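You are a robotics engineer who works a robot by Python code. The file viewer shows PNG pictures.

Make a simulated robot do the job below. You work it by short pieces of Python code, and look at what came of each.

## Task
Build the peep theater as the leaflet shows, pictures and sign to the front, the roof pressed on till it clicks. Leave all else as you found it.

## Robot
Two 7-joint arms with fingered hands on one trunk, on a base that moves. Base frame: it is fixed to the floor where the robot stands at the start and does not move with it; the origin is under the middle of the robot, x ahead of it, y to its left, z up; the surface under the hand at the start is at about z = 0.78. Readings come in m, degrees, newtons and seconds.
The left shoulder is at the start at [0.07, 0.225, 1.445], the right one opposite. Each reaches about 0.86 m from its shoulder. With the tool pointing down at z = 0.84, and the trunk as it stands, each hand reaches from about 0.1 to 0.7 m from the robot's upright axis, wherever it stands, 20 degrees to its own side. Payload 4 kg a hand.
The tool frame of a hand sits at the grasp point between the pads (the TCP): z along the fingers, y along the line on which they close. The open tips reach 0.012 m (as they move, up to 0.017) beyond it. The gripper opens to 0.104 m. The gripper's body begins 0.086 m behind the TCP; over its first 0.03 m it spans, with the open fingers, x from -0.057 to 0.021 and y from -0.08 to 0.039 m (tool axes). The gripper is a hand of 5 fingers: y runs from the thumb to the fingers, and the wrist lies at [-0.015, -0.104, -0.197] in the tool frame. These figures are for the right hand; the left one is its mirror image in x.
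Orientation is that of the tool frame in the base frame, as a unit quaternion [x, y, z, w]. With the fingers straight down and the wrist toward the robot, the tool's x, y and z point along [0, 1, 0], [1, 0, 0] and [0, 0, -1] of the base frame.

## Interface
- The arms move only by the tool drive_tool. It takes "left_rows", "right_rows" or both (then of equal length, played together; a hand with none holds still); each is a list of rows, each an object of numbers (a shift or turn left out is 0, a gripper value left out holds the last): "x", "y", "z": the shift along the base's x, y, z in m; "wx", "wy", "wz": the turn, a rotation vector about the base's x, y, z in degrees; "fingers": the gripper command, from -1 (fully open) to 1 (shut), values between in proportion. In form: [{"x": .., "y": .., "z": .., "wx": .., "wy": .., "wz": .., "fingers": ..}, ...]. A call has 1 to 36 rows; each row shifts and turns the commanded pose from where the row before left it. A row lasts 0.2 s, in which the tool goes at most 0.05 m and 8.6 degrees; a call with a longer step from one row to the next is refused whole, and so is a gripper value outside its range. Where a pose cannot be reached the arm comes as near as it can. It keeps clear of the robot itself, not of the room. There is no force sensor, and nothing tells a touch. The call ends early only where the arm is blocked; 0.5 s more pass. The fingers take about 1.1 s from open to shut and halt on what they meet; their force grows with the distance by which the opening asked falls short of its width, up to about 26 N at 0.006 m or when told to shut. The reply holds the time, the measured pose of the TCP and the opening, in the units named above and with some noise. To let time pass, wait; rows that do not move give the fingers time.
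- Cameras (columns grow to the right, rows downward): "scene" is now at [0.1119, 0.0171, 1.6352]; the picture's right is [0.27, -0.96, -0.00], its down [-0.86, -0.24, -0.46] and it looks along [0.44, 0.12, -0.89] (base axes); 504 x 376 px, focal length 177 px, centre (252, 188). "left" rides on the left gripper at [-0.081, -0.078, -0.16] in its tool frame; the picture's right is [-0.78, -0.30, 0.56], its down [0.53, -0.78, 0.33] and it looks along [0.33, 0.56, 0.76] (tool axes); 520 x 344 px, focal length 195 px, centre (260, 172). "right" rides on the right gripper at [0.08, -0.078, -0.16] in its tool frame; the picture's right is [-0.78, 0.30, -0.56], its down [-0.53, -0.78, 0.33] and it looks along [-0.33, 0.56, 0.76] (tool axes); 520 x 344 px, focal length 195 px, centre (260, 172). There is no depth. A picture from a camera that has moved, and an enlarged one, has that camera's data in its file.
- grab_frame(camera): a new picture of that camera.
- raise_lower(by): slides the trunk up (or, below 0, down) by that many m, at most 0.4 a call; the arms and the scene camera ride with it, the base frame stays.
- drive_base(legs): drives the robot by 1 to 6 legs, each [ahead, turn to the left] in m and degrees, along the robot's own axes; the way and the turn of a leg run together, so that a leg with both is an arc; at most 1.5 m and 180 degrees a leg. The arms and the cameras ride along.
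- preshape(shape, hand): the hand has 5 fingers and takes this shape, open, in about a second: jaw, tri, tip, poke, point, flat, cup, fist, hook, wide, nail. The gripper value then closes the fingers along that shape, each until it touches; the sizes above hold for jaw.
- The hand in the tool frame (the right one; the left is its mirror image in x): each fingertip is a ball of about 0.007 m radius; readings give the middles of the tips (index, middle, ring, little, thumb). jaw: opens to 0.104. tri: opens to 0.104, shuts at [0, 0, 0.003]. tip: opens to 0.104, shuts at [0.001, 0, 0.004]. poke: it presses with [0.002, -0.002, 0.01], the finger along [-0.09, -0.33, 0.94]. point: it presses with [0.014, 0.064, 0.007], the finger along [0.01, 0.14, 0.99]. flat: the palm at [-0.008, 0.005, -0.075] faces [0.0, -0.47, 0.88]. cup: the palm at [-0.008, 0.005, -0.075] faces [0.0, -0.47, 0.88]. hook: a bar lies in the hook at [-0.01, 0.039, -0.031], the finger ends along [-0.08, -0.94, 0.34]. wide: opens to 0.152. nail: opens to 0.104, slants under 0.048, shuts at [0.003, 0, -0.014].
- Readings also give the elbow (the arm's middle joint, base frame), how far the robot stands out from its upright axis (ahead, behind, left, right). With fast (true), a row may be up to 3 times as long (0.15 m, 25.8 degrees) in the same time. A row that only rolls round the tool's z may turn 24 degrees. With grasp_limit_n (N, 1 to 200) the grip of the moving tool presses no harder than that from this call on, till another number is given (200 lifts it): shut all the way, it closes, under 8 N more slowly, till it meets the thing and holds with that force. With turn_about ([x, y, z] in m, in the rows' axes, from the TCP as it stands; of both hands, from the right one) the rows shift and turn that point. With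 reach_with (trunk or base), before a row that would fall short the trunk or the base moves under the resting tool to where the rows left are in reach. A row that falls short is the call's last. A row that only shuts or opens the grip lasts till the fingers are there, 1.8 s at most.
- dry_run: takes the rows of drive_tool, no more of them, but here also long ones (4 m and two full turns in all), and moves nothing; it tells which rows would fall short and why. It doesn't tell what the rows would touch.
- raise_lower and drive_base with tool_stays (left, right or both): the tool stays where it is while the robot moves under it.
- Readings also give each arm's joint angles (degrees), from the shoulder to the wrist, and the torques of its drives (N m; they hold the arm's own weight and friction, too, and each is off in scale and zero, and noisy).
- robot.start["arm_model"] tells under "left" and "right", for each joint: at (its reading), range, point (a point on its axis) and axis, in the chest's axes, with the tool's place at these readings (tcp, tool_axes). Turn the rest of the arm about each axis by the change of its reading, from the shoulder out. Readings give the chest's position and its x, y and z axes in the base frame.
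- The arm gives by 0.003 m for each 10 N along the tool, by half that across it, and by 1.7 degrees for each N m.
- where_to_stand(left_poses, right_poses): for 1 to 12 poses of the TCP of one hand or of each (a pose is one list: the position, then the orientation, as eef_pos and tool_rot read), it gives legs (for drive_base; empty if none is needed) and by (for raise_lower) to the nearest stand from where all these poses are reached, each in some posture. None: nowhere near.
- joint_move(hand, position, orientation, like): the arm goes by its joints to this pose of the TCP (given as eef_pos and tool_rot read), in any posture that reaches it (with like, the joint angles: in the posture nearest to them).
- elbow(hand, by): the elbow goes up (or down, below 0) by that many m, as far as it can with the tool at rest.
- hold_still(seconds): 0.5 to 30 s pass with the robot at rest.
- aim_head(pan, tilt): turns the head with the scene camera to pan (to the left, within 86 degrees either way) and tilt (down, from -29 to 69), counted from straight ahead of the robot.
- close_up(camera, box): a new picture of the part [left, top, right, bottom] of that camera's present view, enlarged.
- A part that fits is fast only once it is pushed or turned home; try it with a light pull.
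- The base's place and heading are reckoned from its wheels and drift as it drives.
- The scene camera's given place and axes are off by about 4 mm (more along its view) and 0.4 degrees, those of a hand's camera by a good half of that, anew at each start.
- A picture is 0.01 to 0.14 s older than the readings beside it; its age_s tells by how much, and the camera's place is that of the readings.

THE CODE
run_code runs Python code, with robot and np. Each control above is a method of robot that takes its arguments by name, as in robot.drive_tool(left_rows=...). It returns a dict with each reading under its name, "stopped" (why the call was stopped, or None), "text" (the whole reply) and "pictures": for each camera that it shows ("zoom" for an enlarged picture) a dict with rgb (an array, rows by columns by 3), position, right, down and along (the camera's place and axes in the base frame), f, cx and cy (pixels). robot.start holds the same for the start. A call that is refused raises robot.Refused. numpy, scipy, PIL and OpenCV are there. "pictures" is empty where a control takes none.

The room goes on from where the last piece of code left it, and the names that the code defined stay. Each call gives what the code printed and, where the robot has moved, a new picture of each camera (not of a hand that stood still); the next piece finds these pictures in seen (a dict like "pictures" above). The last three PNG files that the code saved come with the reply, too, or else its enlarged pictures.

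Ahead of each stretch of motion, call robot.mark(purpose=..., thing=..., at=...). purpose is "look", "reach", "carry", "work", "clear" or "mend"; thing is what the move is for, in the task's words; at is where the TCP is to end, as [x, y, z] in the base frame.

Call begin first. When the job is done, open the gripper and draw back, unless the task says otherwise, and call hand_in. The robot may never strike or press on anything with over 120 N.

Request:
begin()

```text
The code runs in /workdir/runs/start0.
time: 0.0
left_eef_pos: [0.6067, 0.0671, 1.0535]
left_tool_rot: [0.707, 0.707, 0.001, 0.0]
left_gripper_width: 0.1035
left_shape: jaw
left_fingertips: [[-0.0064, 0.0582, 0.0029], [0.0112, 0.0588, 0.0044], [0.0282, 0.0596, 0.0002], [0.043, 0.0576, -0.0192], [-0.0006, -0.0588, 0.0019]]
left_joint angles: [45.8, 19.8, -60.3, 86.2, 18.1, -73.9, 55.6]
left_joint torques: [15.14, -0.14, 5.42, 3.87, -0.58, 0.49, 0.03]
left_elbow: [0.3064, 0.3209, 1.2298]
right_eef_pos: [0.5076, -0.3512, 1.0526]
right_tool_rot: [0.707, 0.707, 0.0, 0.0]
right_gripper_width: 0.1039
right_shape: jaw
right_fingertips: [[0.006, 0.0574, 0.0031], [-0.0112, 0.0585, 0.004], [-0.0285, 0.0588, 0.0001], [-0.0431, 0.0579, -0.0195], [0.0007, -0.0594, 0.002]]
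right_joint angles: [4.5, 45.5, -10.4, 107.7, 33.2, -64.8, 21.9]
right_joint torques: [9.0, 8.26, 5.05, 4.46, -0.28, 0.77, 0.01]
right_elbow: [0.1095, -0.4572, 1.2144]
trunk travel left (down, up): [-0.94, 0.0]
robot x, y, heading: [-0.0008, 0.0021, 0.0]
stands out: [0.683, 0.27, 0.398, 0.536]
chest position: [0.0, -0.0001, 1.4434]
chest axes: [[1.0, 0.0, -0.0002], [0.0, 1.0, 0.0001], [0.0002, -0.0001, 1.0]]
head pan, tilt: [15.7, 62.8]
at 0 s; pictures: scene, right, left
```

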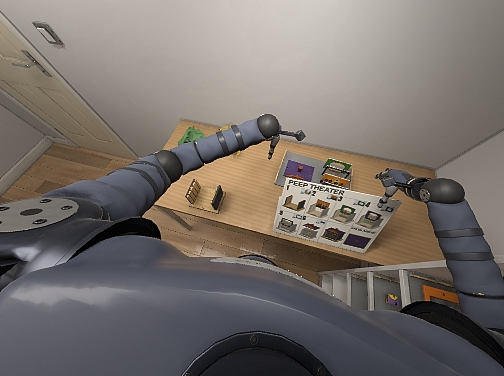

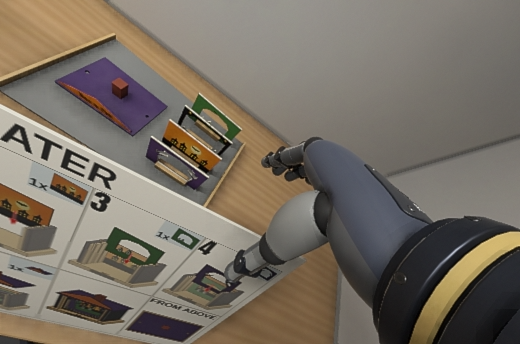

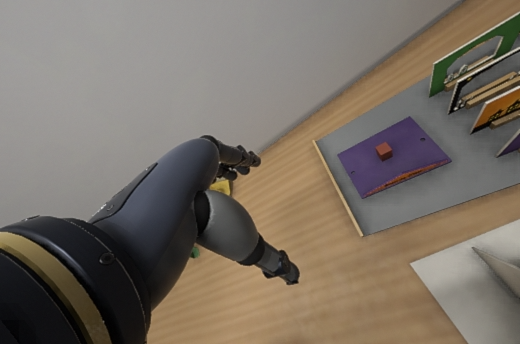

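```python
import numpy as np
from PIL import Image
print(robot.start.keys())
def save(rgb,name,s=1):
    im=Image.fromarray(np.asarray(rgb).astype(np.uint8))
    if s!=1: im=im.resize((int(im.width*s),int(im.height*s)),Image.LANCZOS)
    im.save(name)
r=robot.close_up(camera='scene',box=[265,165,405,260])
print(r['text']); z=r['pictures']['zoom']; print({k:v for k,v in z.items() if k!='rgb'}, z['rgb'].shape)
save(z['rgb'],'a.png')
r=robot.close_up(camera='scene',box=[165,110,265,225])
save(r['pictures']['zoom']['rgb'],'b.png')
r=robot.close_up(camera='scene',box=[270,140,360,200])
save(r['pictures']['zoom']['rgb'],'c.png')
```

```text
dict_keys(['stopped', 'text', 'time', 'left_eef_pos', 'left_tool_rot', 'left_gripper_width', 'left_shape', 'left_fingertips', 'left_joint angles', 'left_joint torques', 'left_elbow', 'right_eef_pos', 'right_tool_rot', 'right_gripper_width', 'right_shape', 'right_fingertips', 'right_joint angles', 'right_joint torques', 'right_elbow', 'trunk travel left (down, up)', 'robot x, y, heading', 'stands out', 'chest position', 'chest axes', 'head pan, tilt', 'pictures', 'arm_model'])
3.60 times; it has an f, cx and cy of its own
{'position': array([0.1119, 0.0171, 1.6352]), 'right': array([ 2.701e-01, -9.628e-01, -1.000e-04]), 'down': array([-0.8564, -0.2402, -0.4571]), 'along': array([ 0.4401,  0.1236, -0.8894]), 'f': 637.4, 'cx': -46.8, 'cy': 99.8, 'age_s': 0.023} (376, 504, 3)
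at 0 s; pictures: a.png, b.png, c.png
```

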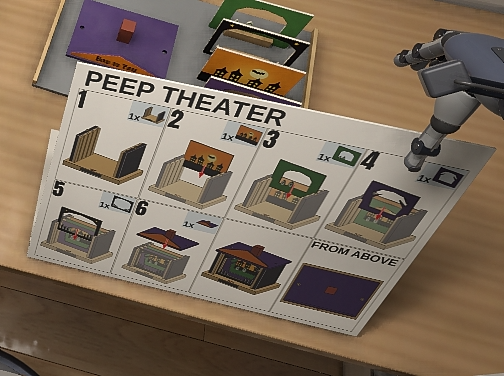

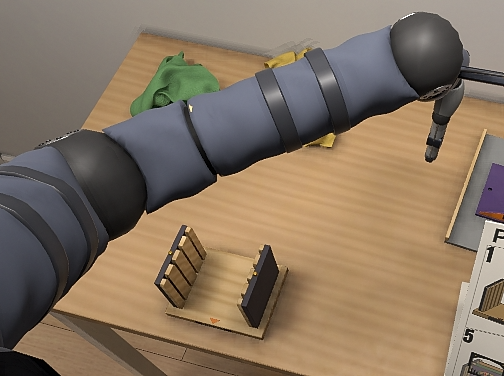

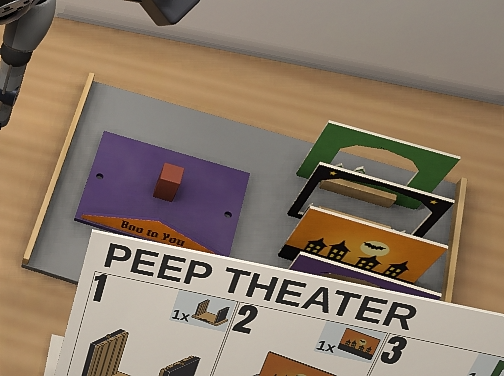

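```python
def zoom(cam,box,name,s=2):
    r=robot.close_up(camera=cam,box=box)
    z=r['pictures']['zoom']; save(z['rgb'],name,s); return z
z1=zoom('scene',[278,183,340,225],'a.png')
z2=zoom('scene',[328,193,398,240],'b.png')
z3=zoom('scene',[268,208,338,250],'c.png')
```

```text
at 0 s; pictures: a.png, b.png, c.png
```

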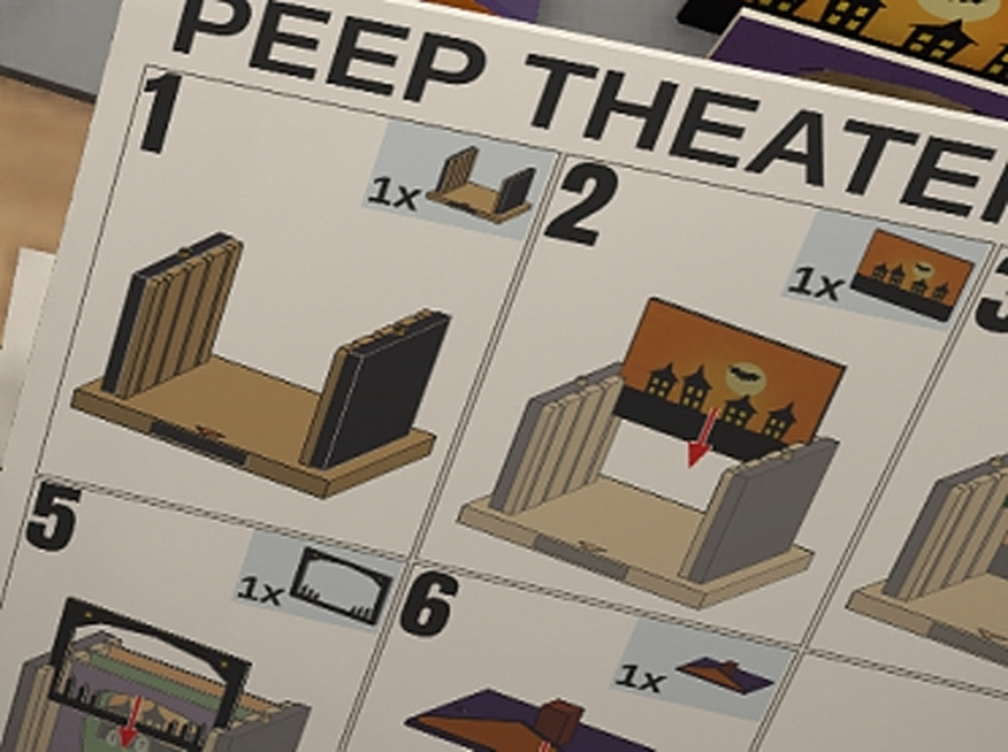

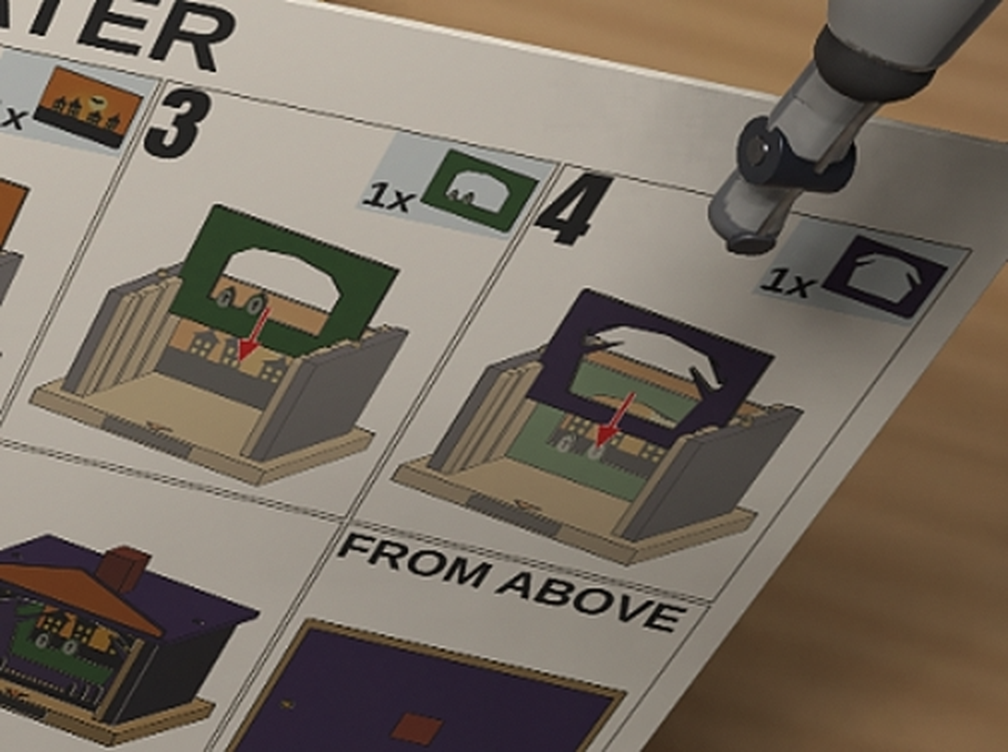

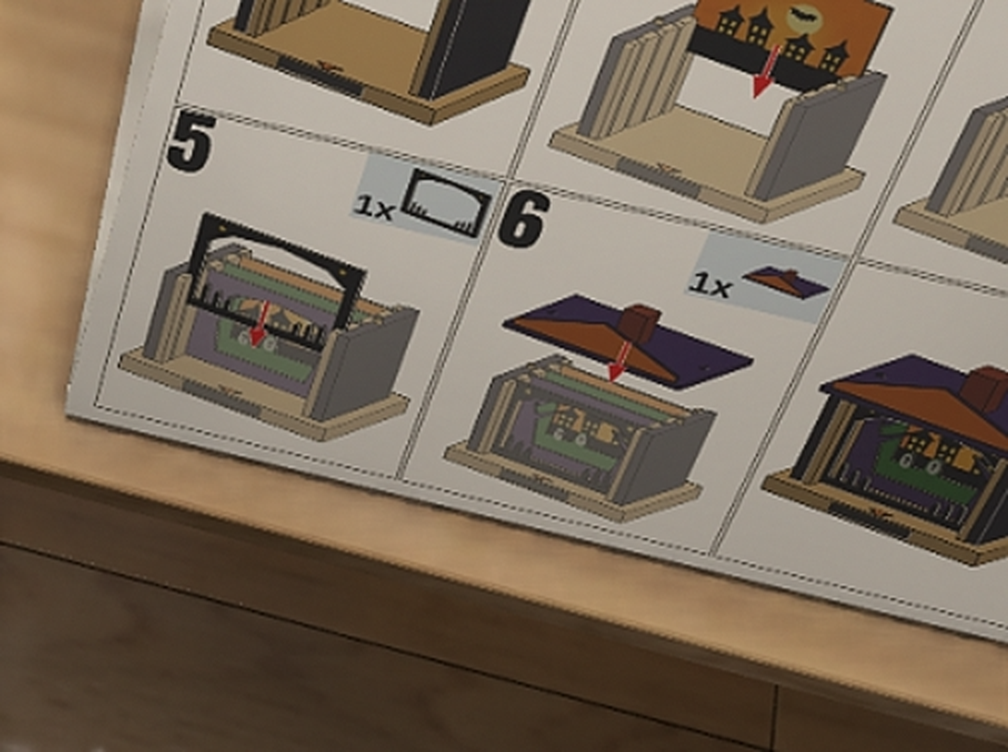

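```python
z4=zoom('scene',[310,213,380,260],'a.png')
zb=zoom('scene',[175,168,235,218],'b.png')
zt=zoom('scene',[310,150,365,195],'c.png')
```

```text
at 0 s; pictures: a.png, b.png, c.png
```

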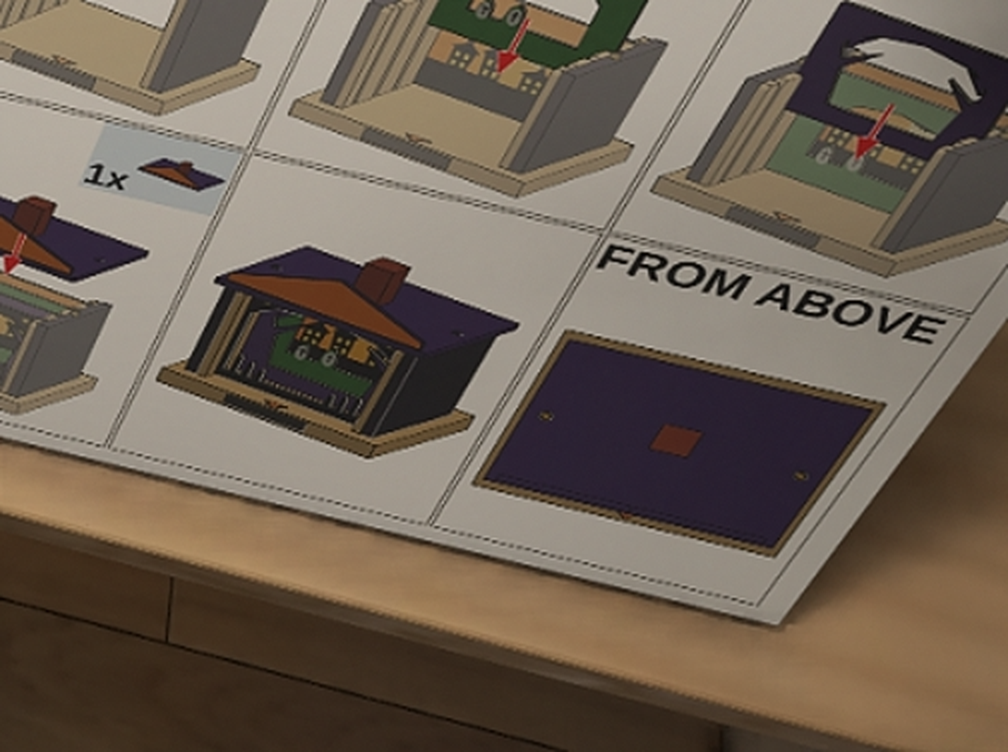

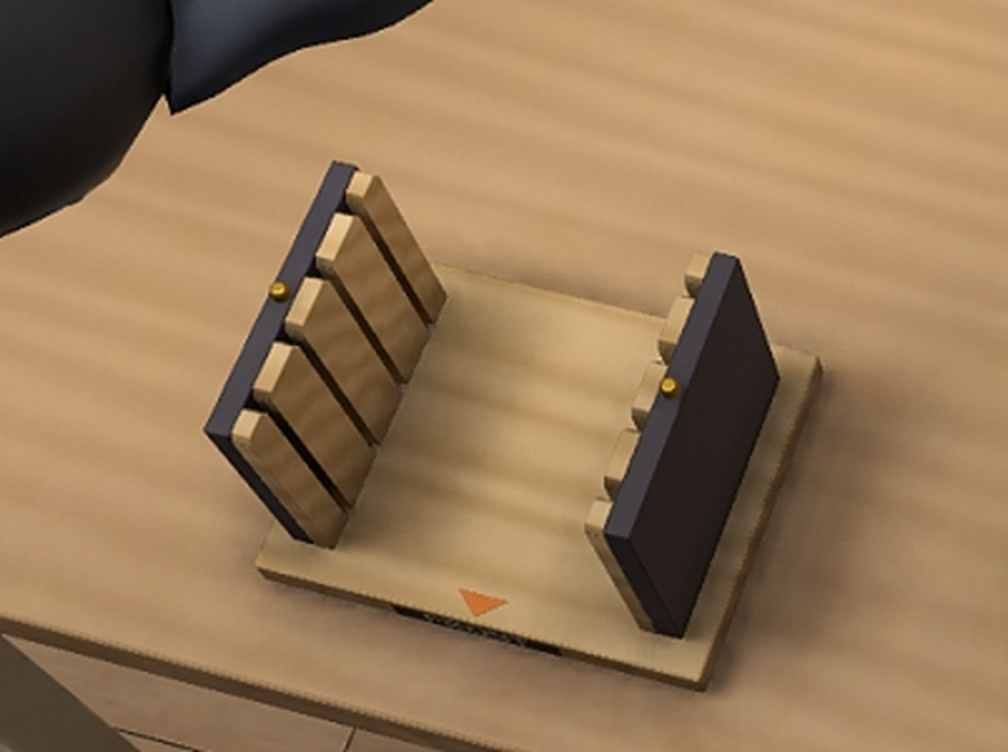

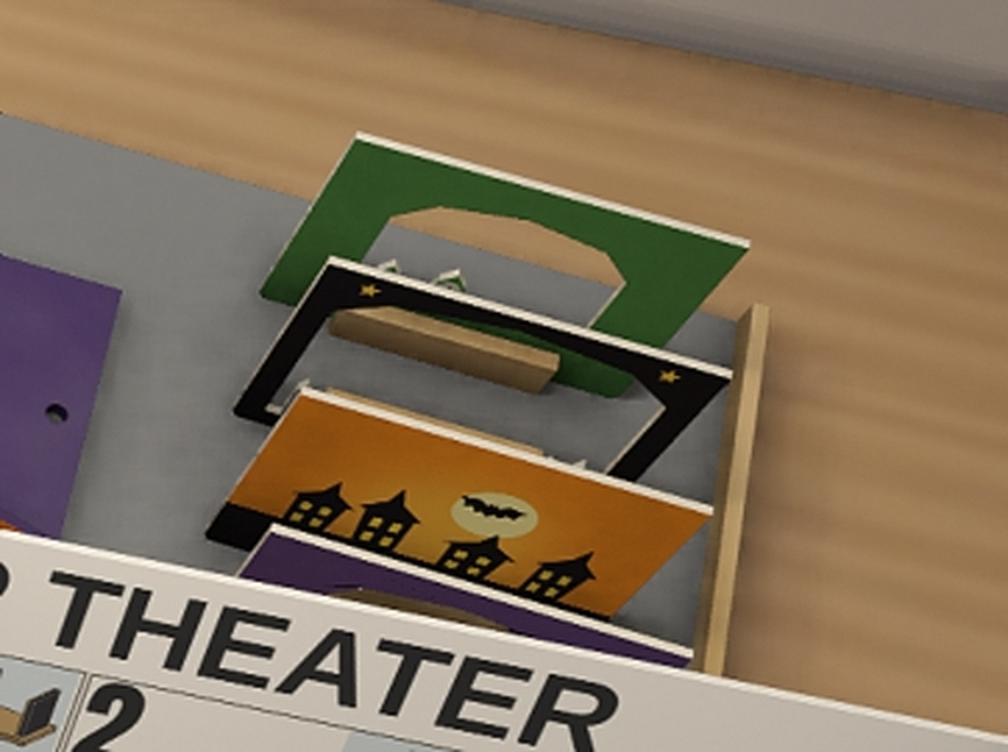

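```python
zr=zoom('right',[130,80,260,200],'a.png')
zl=zoom('left',[400,5,520,165],'b.png')
zl2=zoom('left',[325,100,465,210],'c.png')
```

```text
at 0 s; pictures: a.png, b.png, c.png
```

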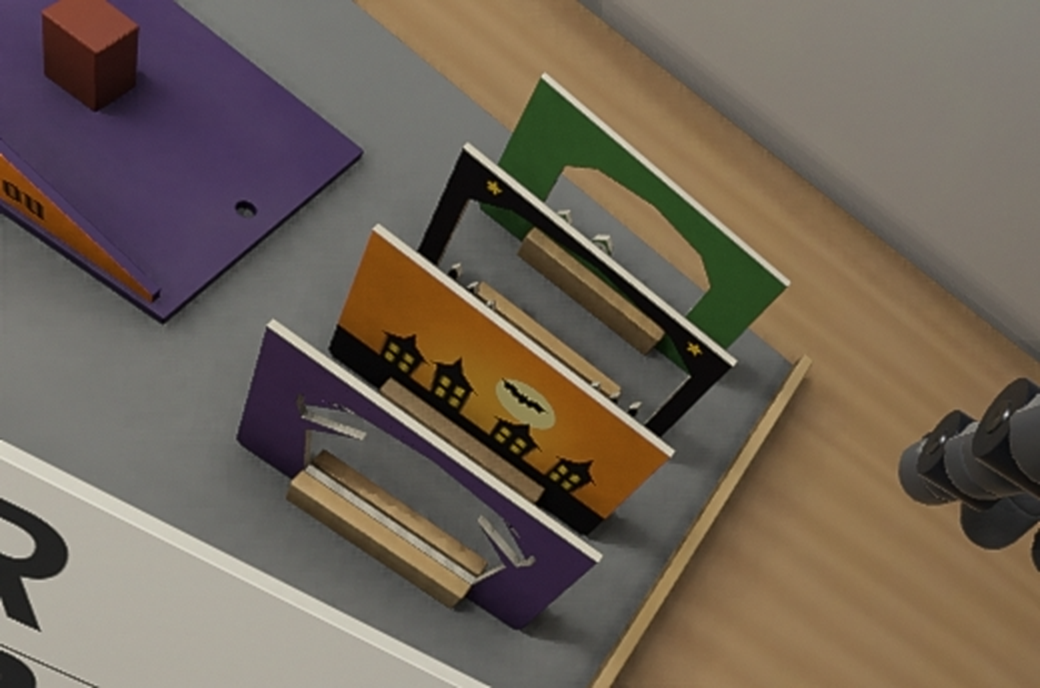

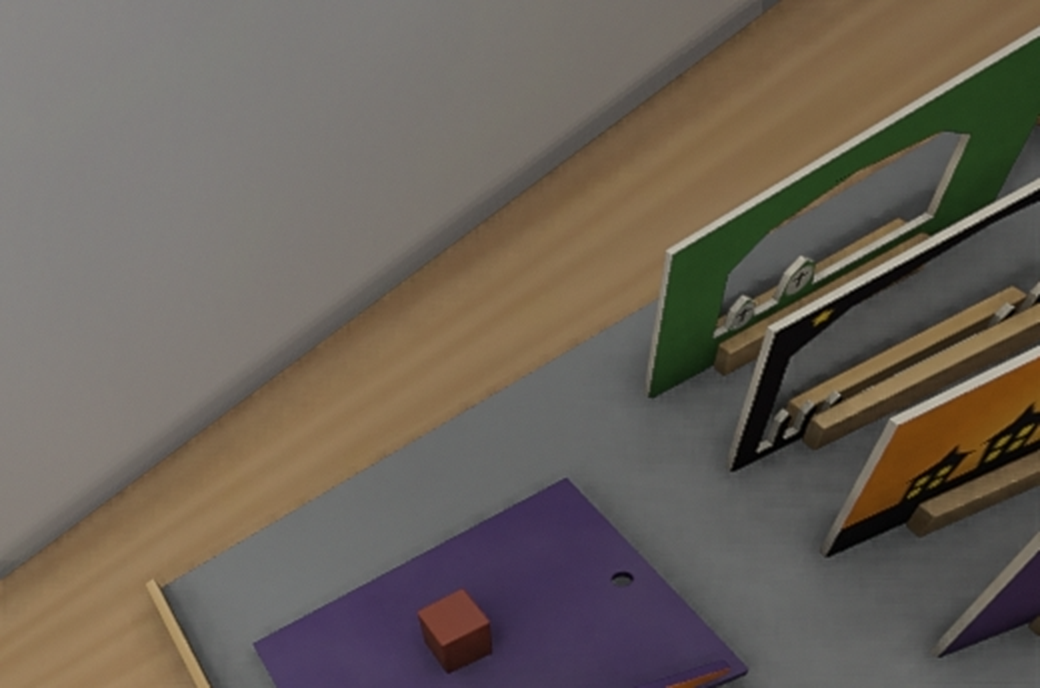

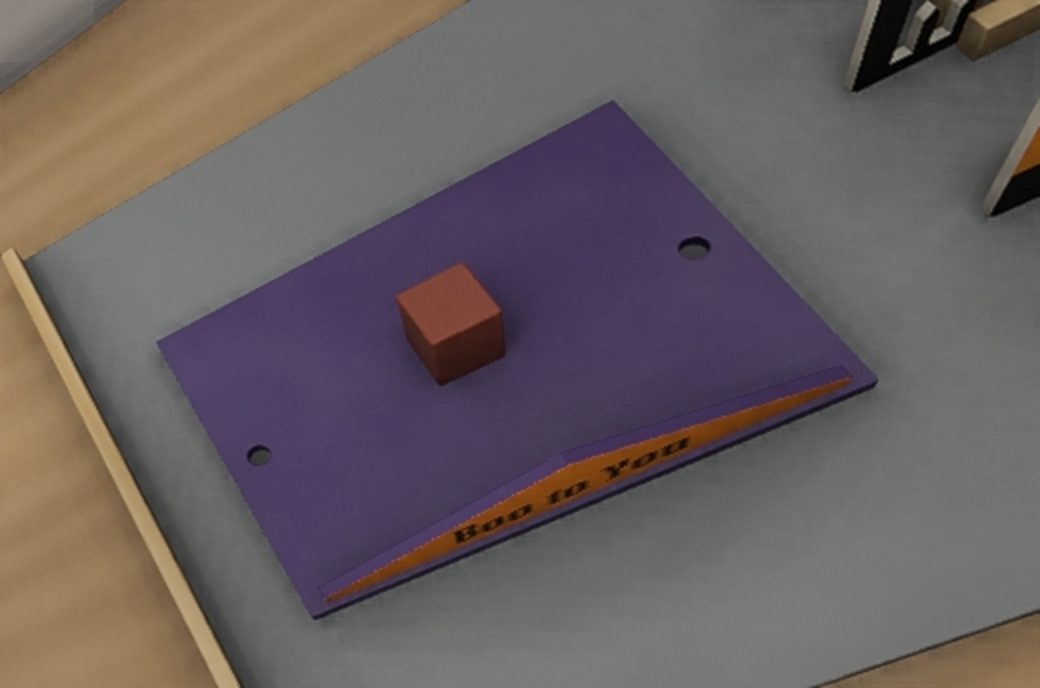

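```python
def ray(z,u,v,s=2):
    u/=s; v/=s
    d=np.array(z['along'])+np.array(z['right'])*(u-z['cx'])/z['f']+np.array(z['down'])*(v-z['cy'])/z['f']
    return np.array(z['position'],float), d/np.linalg.norm(d)
def tri(*obs):
    A=np.zeros((3,3));b=np.zeros(3);rs=[]
    for z,u,v in obs:
        p,d=ray(z,u,v); M=np.eye(3)-np.outer(d,d);A+=M;b+=M@p;rs.append((p,d))
    X=np.linalg.solve(A,b)
    return X,[round(float(np.linalg.norm(np.cross(X-p,d))*1000),1) for p,d in rs]
def onz(z,u,v,h,s=2):
    p,d=ray(z,u,v,s); return p+d*(h-p[2])/d[2]
def proj(z,X,s=2):
    q=np.array(X)-z['position']; a=q@z['along']
    return np.array([(z['f']*(q@z['right'])/a+z['cx'])*s,(z['f']*(q@z['down'])/a+z['cy'])*s])
np.set_printoptions(precision=4,suppress=True,linewidth=160)
print('gTL',*tri((zt,358,134),(zr,544,76),(zl,669,252)))
print('gTR',*tri((zt,749,244),(zr,788,284)))
print('gBL',*tri((zt,261,294),(zl,650,397)))
print('kTL',*tri((zt,331,260),(zr,467,146),(zl,772,328)))
print('kTR',*tri((zt,731,375),(zr,735,362)))
print('kBL',*tri((zt,234,411),(zl,733,470)))
print('oTL',*tri((zt,303,390),(zr,377,228),(zl,892,421)))
print('oTR',*tri((zt,713,511),(zr,672,454)))
print('oBL',*tri((zt,206,537),(zr,329,350),(zl,827,555)))
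print('pTL',*tri((zt,274,527),(zr,271,323)))
print('pTR',*tri((zt,692,654),(zr,600,557)))
print('pBL',*tri((zr,238,439),(zl,939,656)))
print('hole R',*tri((zt,56,412),(zr,246,208),(zl2,694,247)))
print('roof corner BR',*tri((zt,121,291),(zr,361,150),(zl2,613,101)))
for n,(u,v) in dict(FL=(256,566),FR=(706,683),BR=(820,357)).items(): print(n,onz(zb,u,v,0.79))
print(robot.start['arm_model'])
```

```text
gTL [ 0.7573 -0.2184  0.8797] [6.1, 3.3, 2.9]
gTR [ 0.7595 -0.3407  0.8682] [4.4, 4.4]
gBL [ 0.743  -0.2106  0.8156] [2.7, 2.7]
kTL [ 0.7066 -0.214   0.8809] [5.6, 3.3, 2.5]
kTR [ 0.7034 -0.3345  0.8747] [4.2, 4.2]
kBL [ 0.6952 -0.2065  0.8161] [2.2, 2.2]
oTL [ 0.6569 -0.2096  0.8811] [5.5, 3.6, 2.2]
oTR [ 0.6464 -0.3275  0.884 ] [4.5, 4.5]
oBL [ 0.654  -0.2097  0.7982] [4.5, 3.3, 1.6]
pTL [ 0.608  -0.2057  0.8822] [4.3, 4.3]
pTR [ 0.5936 -0.3212  0.8905] [3.9, 3.9]
pBL [ 0.6041 -0.2067  0.7934] [0.1, 0.1]
hole R [ 0.6853 -0.157   0.8009] [5.5, 3.5, 2.3]
roof corner BR [ 0.739  -0.1718  0.8003] [5.7, 3.5, 2.3]
FL [0.3451 0.4193 0.79  ]
FR [0.3473 0.2575 0.79  ]
BR [0.4714 0.2614 0.79  ]
{'left': {'at': [45.77, 19.8, -60.32, 86.15, 18.07, -73.93, 55.62], 'range': [[-66.0, 170.0], [-23.0, 147.0], [-147.0, 147.0], [2.0, 144.0], [-164.0, 164.0], [-115.0, 115.0], [-172.0, 172.0]], 'point': [[0.0697, 0.1551, 0.0001], [0.0697, 0.2251, 0.0001], [0.1365, 0.2587, -0.0649], [0.3034, 0.3206, -0.2135], [0.3756, 0.2498, -0.2163], [0.5022, 0.0827, -0.1941], [0.5353, 0.0827, -0.2381]], 'axis': [[0.0, -1.0, 0.0001], [0.6974, 0.0001, 0.7167], [-0.6743, -0.3388, 0.6562], [-0.4857, -0.466, -0.7396], [-0.6003, 0.7928, -0.1053], [-0.6588, -0.5648, -0.4969], [-0.6019, -0.0005, 0.7985]], 'slides': [False, False, False, False, False, False, False], 'tcp': [0.6067, 0.0678, -0.3914], 'tool_axes': [[-0.0004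, 1.0, 0.0003], [1.0, 0.0004, 0.0001], [0.0001, 0.0003, -1.0]]}, 'right': {'at': [4.54, 45.51, -10.42, 107.72, 33.18, -64.75, 21.94], 'range': [[-66.0, 170.0], [-23.0, 147.0], [-147.0, 147.0], [2.0, 144.0], [-164.0, 164.0], [-115.0, 115.0], [-172.0, 172.0]], 'point': [[0.0697, -0.1549, 0.0001], [0.0697, -0.2249, 0.0001], [0.0752, -0.2955, -0.0691], [0.1079, -0.4577, -0.2314], [0.2069, -0.437, -0.2287], [0.4023, -0.3658, -0.1941], [0.4354, -0.3658, -0.238]], 'axis': [[0.0, -1.0, 0.0001], [-0.9969, 0.0, -0.0793], [0.0556, -0.7134, -0.6985], [0.1247, -0.6892, 0.7138], [0.9267, 0.3379, 0.1644], [0.2983, -0.9276, 0.2249], [0.6019, 0.0, -0.7986]], 'slides': [False, False, False, False, False, False, False], 'tcp': [0.5067, -0.3508, -0.3913], 'tool_axes': [[0.0001, 1.0, 0.0001], [1.0, -0.0001, 0.0001], [0.0001, 0.0001, -1.0]]}}
at 0 s; pictures: none, as the robot has not moved
```

```python
S0=robot.start['pictures']
sc=S0['scene']
zz=robot.close_up(camera='scene',box=[265,165,405,260])['pictures']['zoom']
print('leaf TR',*tri((zz,496*2,147*2),(S0['right'],305*2,262*2)))
print('leaf BL',onz(zz,27,256,0.78,1),'BR',onz(zz,357,336,0.78,1))
for h in (0.9,0.95,1.0): print('TL',onz(zz,77,63,h,1),'TR',onz(zz,496,147,h,1))
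print('edge',onz(zz,0,263,0.78,1),onz(zz,450,372,0.78,1), onz(zb,0,615,0.78))
print('table far left',onz(sc,181,119,0.78,1),'far right',onz(sc,435,168,0.78,1))
for h in (0.86,0.87,0.88,0.89):
    print(h,[onz(zb,u,v,h) for u,v in [(205,431),(333,161),(628,541),(737,255),(280,290),(669,386)]])
print([onz(zb,u,v,0.79) for u,v in [(683,636),(779,378),(294,540),(332,548),(447,295)]])
q=[0.7071,0.7071,0,0]
P=[[0.75,-0.275,0.87]+q,[0.75,-0.275,0.99]+q,[0.60,-0.265,0.87]+q,[0.44,0.34,0.87]+q,[0.375,0.34,0.87]+q,[0.44,0.34,0.99]+q,[0.375,0.34,0.99]+q]
print(robot.where_to_stand(right_poses=P)['text'])
print(robot.where_to_stand(left_poses=P)['text'])
```

```text
leaf TR [ 0.4781 -0.4132  1.0728] [4.0, 4.0]
leaf BL [ 0.3352 -0.0228  0.78  ] BR [ 0.3492 -0.4476  0.78  ]
TL [ 0.5736 -0.0251  0.9   ] TR [ 0.595  -0.5515  0.9   ]
TL [ 0.5422 -0.0222  0.95  ] TR [ 0.5621 -0.5128  0.95  ]
TL [ 0.5108 -0.0194  1.    ] TR [ 0.5293 -0.4742  1.    ]
edge [0.3164 0.0098 0.78  ] [ 0.3365 -0.558   0.78  ] [0.3079 0.5004 0.78  ]
table far left [0.9123 0.7428 0.78  ] far right [ 0.9449 -0.8451  0.78  ]
0.86 [array([0.3638, 0.4214, 0.86  ]), array([0.4667, 0.4234, 0.86  ]), array([0.3649, 0.2775, 0.86  ]), array([0.4696, 0.2801, 0.86  ]), array([0.4169, 0.4199, 0.86  ]), array([0.4187, 0.2845, 0.86  ])]
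0.87 [array([0.3605, 0.4162, 0.87  ]), array([0.4621, 0.4182, 0.87  ]), array([0.3616, 0.2742, 0.87  ]), array([0.465 , 0.2767, 0.87  ]), array([0.4129, 0.4147, 0.87  ]), array([0.4147, 0.281 , 0.87  ])]
0.88 [array([0.3573, 0.411 , 0.88  ]), array([0.4575, 0.413 , 0.88  ]), array([0.3584, 0.2708, 0.88  ]), array([0.4604, 0.2733, 0.88  ]), array([0.409 , 0.4095, 0.88  ]), array([0.4108, 0.2776, 0.88  ])]
0.89 [array([0.354 , 0.4058, 0.89  ]), array([0.4529, 0.4077, 0.89  ]), array([0.3551, 0.2675, 0.89  ]), array([0.4558, 0.2699, 0.89  ]), array([0.4051, 0.4043, 0.89  ]), array([0.4068, 0.2741, 0.89  ])]
[array([0.3607, 0.2708, 0.79  ]), array([0.4597, 0.2725, 0.79  ]), array([0.3573, 0.4109, 0.79  ]), array([0.3581, 0.3972, 0.79  ]), array([0.4587, 0.3979, 0.79  ])]
legs: [[0.0, 63.4], [0.1677, 0.0], [0.0, -48.4]]
by: -0.3
legs: [[0.0, -33.7], [0.2704, 0.0], [0.0, 33.7]]
by: -0.2
at 0 s; pictures: scene, 014_zoom.png
```

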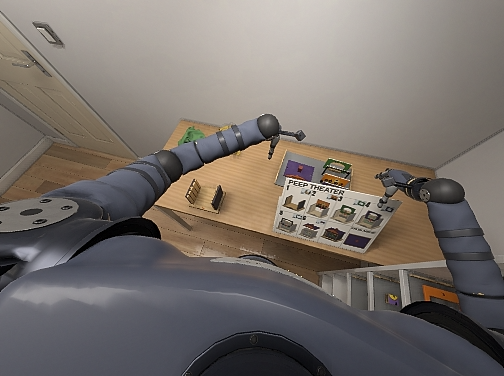

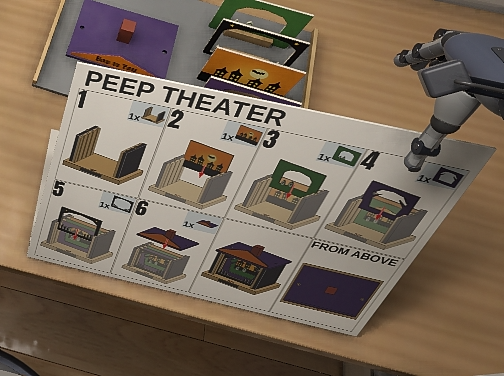

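```python
za=zoom('right',[220,220,340,300],'a.png')
zc=zoom('left',[400,220,520,344],'b.png')
zd=zoom('scene',[300,230,480,340],'c.png')
for k in S0: print(k,{a:b for a,b in S0[k].items() if a!='rgb'})
print({a:b for a,b in za.items() if a!='rgb'})
```

```text
scene {'position': array([0.1119, 0.0171, 1.6352]), 'right': array([ 0.2701, -0.9628, -0.0001]), 'down': array([-0.8564, -0.2402, -0.4571]), 'along': array([ 0.4401,  0.1236, -0.8894]), 'f': 177.0, 'cx': 252.0, 'cy': 188.0, 'age_s': 0.023}
right {'position': array([ 0.4282, -0.2717,  1.2138]), 'right': array([ 0.2956, -0.7765,  0.5564]), 'down': array([-0.7769, -0.5344, -0.3329]), 'along': array([ 0.5558, -0.3339, -0.7614]), 'f': 194.6, 'cx': 260.0, 'cy': 172.0, 'age_s': 0.03}
left {'position': array([ 0.529 , -0.0141,  1.2128]), 'right': array([-0.2956, -0.7766, -0.5563]), 'down': array([-0.7775,  0.5339, -0.3322]), 'along': array([ 0.5551,  0.3343, -0.7617]), 'f': 194.6, 'cx': 260.0, 'cy': 172.0, 'age_s': 0.028}
{'position': array([ 0.4282, -0.2717,  1.2138]), 'right': array([ 0.2956, -0.7765,  0.5564]), 'down': array([-0.7769, -0.5344, -0.3329]), 'along': array([ 0.5558, -0.3339, -0.7614]), 'f': 836.6, 'cx': 174.0, 'cy': -206.4, 'age_s': 0.03}
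at 0 s; pictures: a.png, b.png, c.png
```

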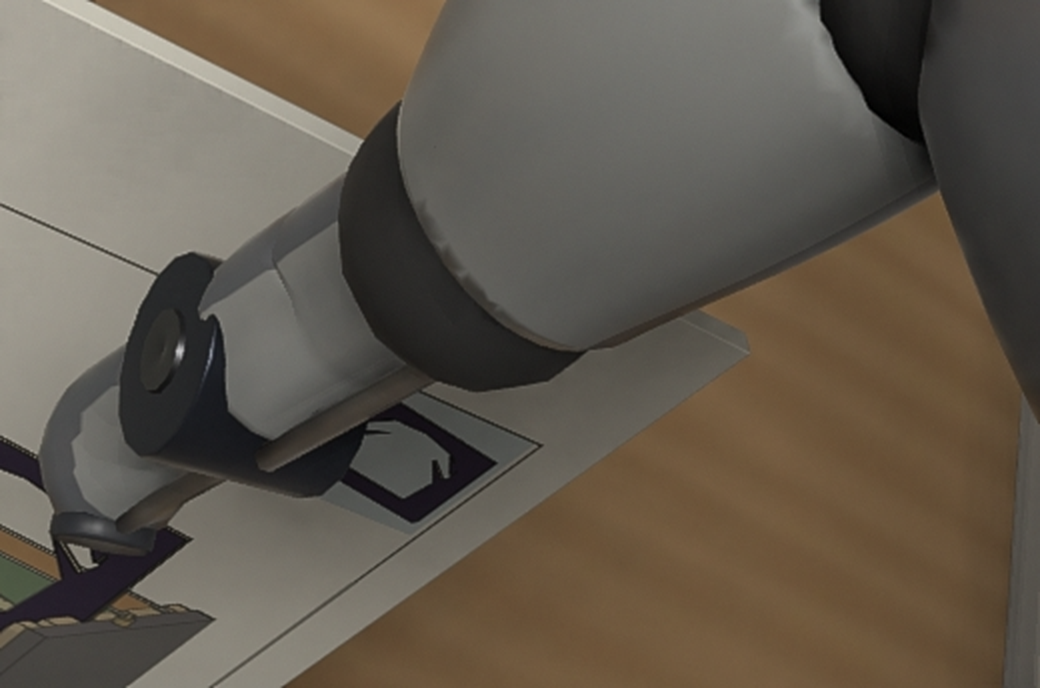

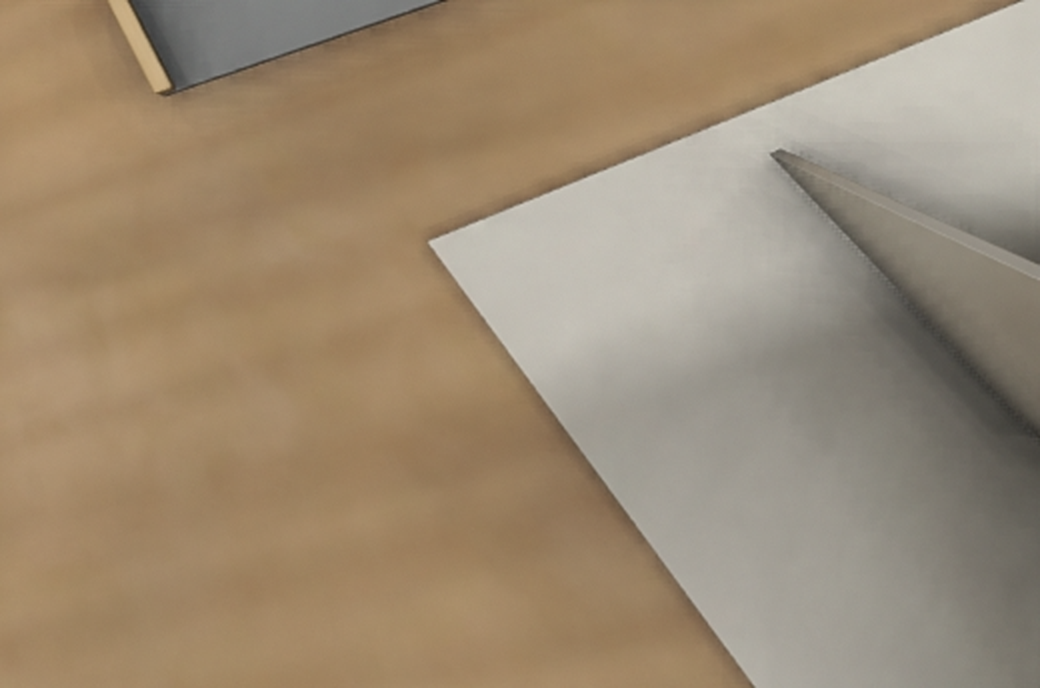

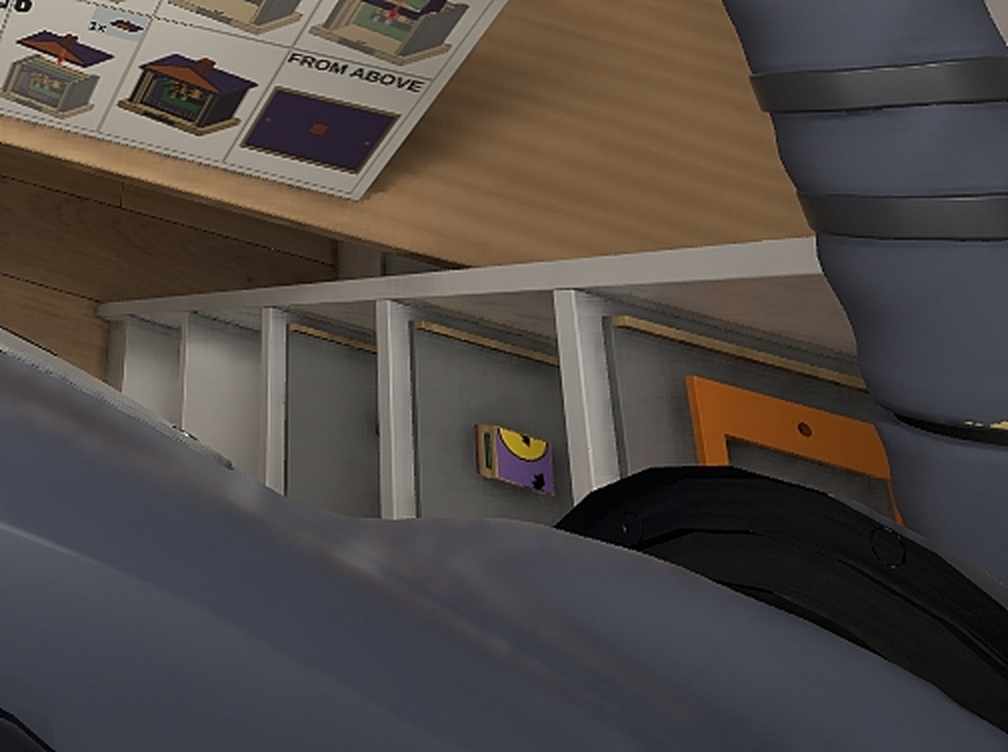

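```python
print('shelf foot',onz(zd,100,312,0.0))
print('leaf corner',*tri((za,749,351),(zz,992,294)))
print('leaf frame corner',*tri((za,541,446),(z2,971,249)))
print('foot',onz(zc,430,241,0.782),onz(zc,1020,3,0.782),'gusset',onz(zc,772,153,0.782),onz(zc,1039,432,0.782))
# plane of the leaflet via rectangle constraint
from scipy.optimize import least_squares
from scipy.spatial.transform import Rotation as Rot
obs=np.array([[27,256],[357,336],[496,147],[77,63]])*2.
def f(p):
    R=Rot.from_euler('zy',[p[2],0]).as_matrix()
    o=np.array([p[0],p[1],0.782]); e1=R@[0,-1,0]; e2=R@[np.sin(p[3]),0,np.cos(p[3])]
    C=[o,o+e1*p[4],o+e1*p[4]+e2*p[5],o+e2*p[5]]
    f.C=C
    return np.concatenate([proj(zz,c)-q for c,q in zip(C,obs)])
s=least_squares(f,[0.335,-0.02,0,0.5,0.42,0.3]);print(s.x,np.degrees(s.x[2:4]),s.fun);f(s.x);print(np.array(f.C))
for h in (0.95,1.0,1.03,1.05,1.07): print(h,onz(za,749,351,h),onz(za,362,155,h),onz(za,80,5,h),onz(S0['right'],2,103,h,1))
```

```text
shelf foot [ 0.2984 -0.4993  0.    ]
leaf corner [ 0.4801 -0.4159  1.0707] [3.2, 3.2]
leaf frame corner [ 0.4664 -0.4116  1.0424] [1.6, 1.6]
foot [ 0.5167 -0.0185  0.782 ] [ 0.5212 -0.1659  0.782 ] gusset [ 0.5092 -0.1014  0.782 ] [ 0.4431 -0.1036  0.782 ]
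[ 0.3338 -0.0226  0.0371  0.5259  0.4244  0.3012] [ 2.1284 30.1344] [-0.4882  1.2892  0.3148 -1.2519 -0.2404  1.1192  0.3831 -1.1717]
[[ 0.3338 -0.0226  0.782 ]
 [ 0.3495 -0.4467  0.782 ]
 [ 0.5006 -0.4411  1.0425]
 [ 0.4849 -0.017   1.0425]]
0.95 [ 0.5202 -0.5301  0.95  ] [ 0.5176 -0.43    0.95  ] [ 0.5171 -0.3686  0.95  ] [ 0.5121 -0.1026  0.95  ]
1.0 [ 0.5028 -0.4811  1.    ] [ 0.5006 -0.4     1.    ] [ 0.5002 -0.3502  1.    ] [ 0.4962 -0.1347  1.    ]
1.03 [ 0.4923 -0.4517  1.03  ] [ 0.4905 -0.382   1.03  ] [ 0.4901 -0.3392  1.03  ] [ 0.4867 -0.1539  1.03  ]
1.05 [ 0.4853 -0.4321  1.05  ] [ 0.4837 -0.37    1.05  ] [ 0.4834 -0.3319  1.05  ] [ 0.4803 -0.1667  1.05  ]
1.07 [ 0.4783 -0.4125  1.07  ] [ 0.4769 -0.358   1.07  ] [ 0.4766 -0.3245  1.07  ] [ 0.4739 -0.1795  1.07  ]
at 0 s; pictures: none, as the robot has not moved
```

```python
def vline(z,u,v,xy):
    p,d=ray(z,u,v); t=((np.array(xy)-p[:2])@d[:2])/(d[:2]@d[:2]); return p+t*d
for uv in [(190,312),(272,305),(394,298),(575,288),(815,255)]: print(vline(zd,*uv,(0.29,-0.50)))
AM=robot.start['arm_model']
def fk(hand,q):
    m=AM[hand]; R=np.eye(3); t=np.zeros(3); pts=[]
    for i in range(7):
        p=np.array(m['point'][i]); a=np.array(m['axis'][i]); a=a/np.linalg.norm(a)
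        pts.append(R@p+t)
        Ri=Rot.from_rotvec(a*np.radians(q[i]-m['at'][i])).as_matrix()
        t=t+R@(p-Ri@p); R=R@Ri
    return R@np.array(m['tcp'])+t, R@np.array(m['tool_axes']).T, pts
r=robot.dry_run(right_rows=[{'z':0.06},{'x':0.14,'y':0.08},{'z':-0.15}])
print(r['text']); print(r.keys())
```

```text
[ 0.2903 -0.4999  0.3247]
[ 0.2916 -0.4994  0.5269]
[ 0.2906 -0.4998  0.7335]
[ 0.2895 -0.5002  0.9298]
[ 0.2969 -0.4975  1.0942]
every row is in reach
right fingertips at the last pose, as now bent (base frame): [[0.705, -0.265, 0.96], [0.706, -0.282, 0.959], [0.706, -0.299, 0.963], [0.704, -0.314, 0.982], [0.588, -0.271, 0.961]]
dict_keys(['stopped', 'text', 'every row is in reach', 'right fingertips at the last pose, as now bent (base frame)', 'pictures'])
at 0 s; pictures: scene
```

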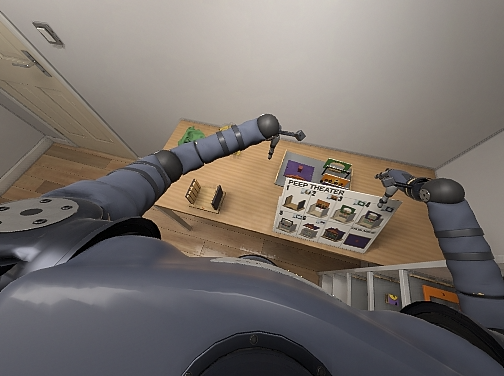

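```python
R0=np.array([[0,1,0],[1,0,0],[0,0,-1.]]).T
def Rz(a): return Rot.from_euler('z',a,degrees=True).as_matrix()
def Ry(a): return Rot.from_euler('y',a,degrees=True).as_matrix()
def Rx(a): return Rot.from_euler('x',a,degrees=True).as_matrix()
def rows_between(poses):
    out=[]
    for (p0,Ra),(p1,Rb) in zip(poses[:-1],poses[1:]):
        d=np.array(p1)-np.array(p0); w=Rot.from_matrix(Rb@Ra.T).as_rotvec(degrees=True)
        out.append(dict(x=d[0],y=d[1],z=d[2],wx=w[0],wy=w[1],wz=w[2]))
    return [{k:float(v) for k,v in r.items()} for r in out]
cur=(np.array(robot.start['right_eef_pos']),R0)
for H,dz in [(25,0.1),(30,0.08),(30,0.12),(35,0.08),(35,0.12),(40,0.1)]:
    W=[([0.745,-0.275,1.0],Rz(-4)@R0),([0.745,-0.275,0.865],Rz(-4)@R0),([0.60,-0.265,0.865],Rz(-4)@Ry(15)@R0),([0.62,-0.265,1.1],Rz(-4)@R0),([0.55,0.1,1.1],R0),([0.44,0.34,0.98],R0),([0.44,0.34,0.86],R0),([0.375,0.34,0.86],R0),([0.375,0.34,1.0],R0)]
    P=[cur]+[(Rz(-H)@np.array(p)+[0,0,dz],Rz(-H)@R) for p,R in W]
    sh=np.array([0.07,-0.225,1.4434])
    print(H,dz,[round(float(np.linalg.norm(p+R@[-0.015,-0.104,-0.197]-sh)),3) for p,R in P[1:]])
    print('   ',robot.dry_run(right_rows=rows_between(P))['text'].split('\n')[0:-1])
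```

```text
25 0.1 [0.515, 0.568, 0.481, 0.373, 0.39, 0.555, 0.602, 0.587, 0.532]
    ['right hand would fall short: row 6, 7, 8, 9 (row 6: the arm would meet the other arm; short by 0.127 m and 0.0 degrees; the last pose is in reach with the trunk moved by -0.2 m; with reach_with the robot looks for a place from which the rows are in reach)']
30 0.08 [0.511, 0.569, 0.484, 0.366, 0.373, 0.544, 0.596, 0.582, 0.522]
    ['right hand would fall short: row 6, 7, 8, 9 (row 6: the arm would meet the other arm; short by 0.092 m and 0.0 degrees; the last pose is in reach with the trunk moved by -0.25 m; with reach_with the robot looks for a place from which the rows are in reach)']
30 0.12 [0.499, 0.549, 0.462, 0.361, 0.368, 0.532, 0.577, 0.562, 0.511]
    ['right hand would fall short: row 6, 7, 8, 9 (row 6: the arm would meet the other arm; short by 0.082 m and 0.0 degrees; the last pose is in reach with the trunk moved by -0.2 m; with reach_with the robot looks for a place from which the rows are in reach)']
35 0.08 [0.503, 0.562, 0.478, 0.359, 0.353, 0.527, 0.58, 0.567, 0.505]
    ['right hand would fall short: row 6, 7, 8, 9 (row 6: the arm would meet the other arm; short by 0.056 m and 0.0 degrees; the last pose is in reach with the trunk moved by -0.25 m; with reach_with the robot looks for a place from which the rows are in reach)']
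35 0.12 [0.491, 0.542, 0.456, 0.354, 0.347, 0.514, 0.56, 0.546, 0.493]
    ['right hand would fall short: row 6, 7, 8, 9 (row 6: the arm would meet the other arm; short by 0.04 m and 0.0 degrees; the last pose is in reach with the trunk moved by -0.2 m; with reach_with the robot looks for a place from which the rows are in reach)']
40 0.1 [0.491, 0.546, 0.463, 0.352, 0.33, 0.501, 0.553, 0.54, 0.481]
    ['right hand would fall short: row 6, 7, 8, 9 (row 6: the arm would meet the other arm; short by 0.014 m and 0.0 degrees; the last pose is in reach with the trunk moved by -0.2 m; with reach_with the robot looks for a place from which the rows are in reach)']
at 0 s; pictures: scene
```

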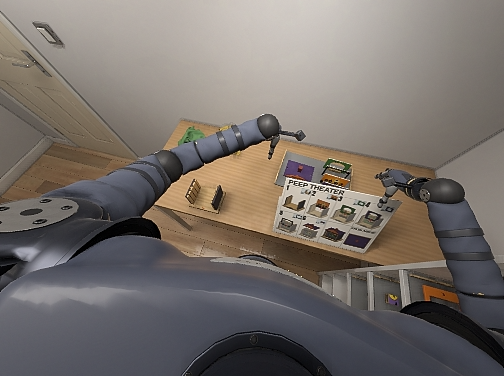

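```python
curL=(np.array(robot.start['left_eef_pos']),R0)
for H,dz in [(30,0.1),(35,0.08),(35,0.12),(40,0.1)]:
  for Lp in [([0.45,0.58,0.93],Rz(-40)@R0),([0.42,0.60,0.95],Rz(-20)@R0)]:
    W=[([0.745,-0.275,1.0],Rz(-4)@R0),([0.745,-0.275,0.865],Rz(-4)@R0),([0.60,-0.265,0.865],Rz(-4)@Ry(15)@R0),([0.62,-0.265,1.1],Rz(-4)@R0),([0.55,0.1,1.1],R0),([0.44,0.34,0.98],R0),([0.44,0.34,0.86],R0),([0.375,0.34,0.86],R0),([0.375,0.34,1.0],R0)]
    P=[cur]+[(Rz(-H)@np.array(p)+[0,0,dz],Rz(-H)@R) for p,R in W]
    L=[curL]+[(Rz(-H)@np.array(Lp[0])+[0,0,dz],Rz(-H)@Lp[1])]*len(W)
    print(H,dz,Lp[0],robot.dry_run(right_rows=rows_between(P),left_rows=rows_between(L))['text'].split('\n')[0:-2])
```

```text
30 0.1 [0.45, 0.58, 0.93] ['left hand would fall short: row 1, 2, 3, 4, 5, 6, 7, 8, 9 (row 1: the arm is stretched; short by 0.006 m and 2.0 degrees; the last pose is in reach with the trunk moved by -0.05 m; with reach_with the robot looks for a place from which the rows are in reach)']
30 0.1 [0.42, 0.6, 0.95] ['every row is in reach']
35 0.08 [0.45, 0.58, 0.93] ['left hand would fall short: row 1, 2, 3, 4, 5, 6, 7, 8, 9 (row 1: the arm is stretched; short by 0.022 m and 8.0 degrees; the last pose is in reach with the trunk moved by -0.1 m; with reach_with the robot looks for a place from which the rows are in reach)']
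35 0.08 [0.42, 0.6, 0.95] ['every row is in reach']
35 0.12 [0.45, 0.58, 0.93] ['left hand would fall short: row 1, 2, 3, 4, 5, 6, 7, 8, 9 (row 1: the arm is stretched; short by 0.012 m and 5.0 degrees; the last pose is in reach with the trunk moved by -0.1 m; with reach_with the robot looks for a place from which the rows are in reach)']
35 0.12 [0.42, 0.6, 0.95] ['every row is in reach']
40 0.1 [0.45, 0.58, 0.93] ['left hand would fall short: row 1, 2, 3, 4, 5, 6, 7, 8, 9 (row 1: the arm is stretched; short by 0.024 m and 13.0 degrees; no clear posture reaches the last pose from here; it does with the base 0.1 m ahead and 0.0 to the left; it does with the tool turned by [5.0, -30.0, 0.0] degrees about the base axes; with reach_with the robot looks for a place from which the rows are in reach)']
40 0.1 [0.42, 0.6, 0.95] ['every row is in reach']
at 0 s; pictures: scene
```

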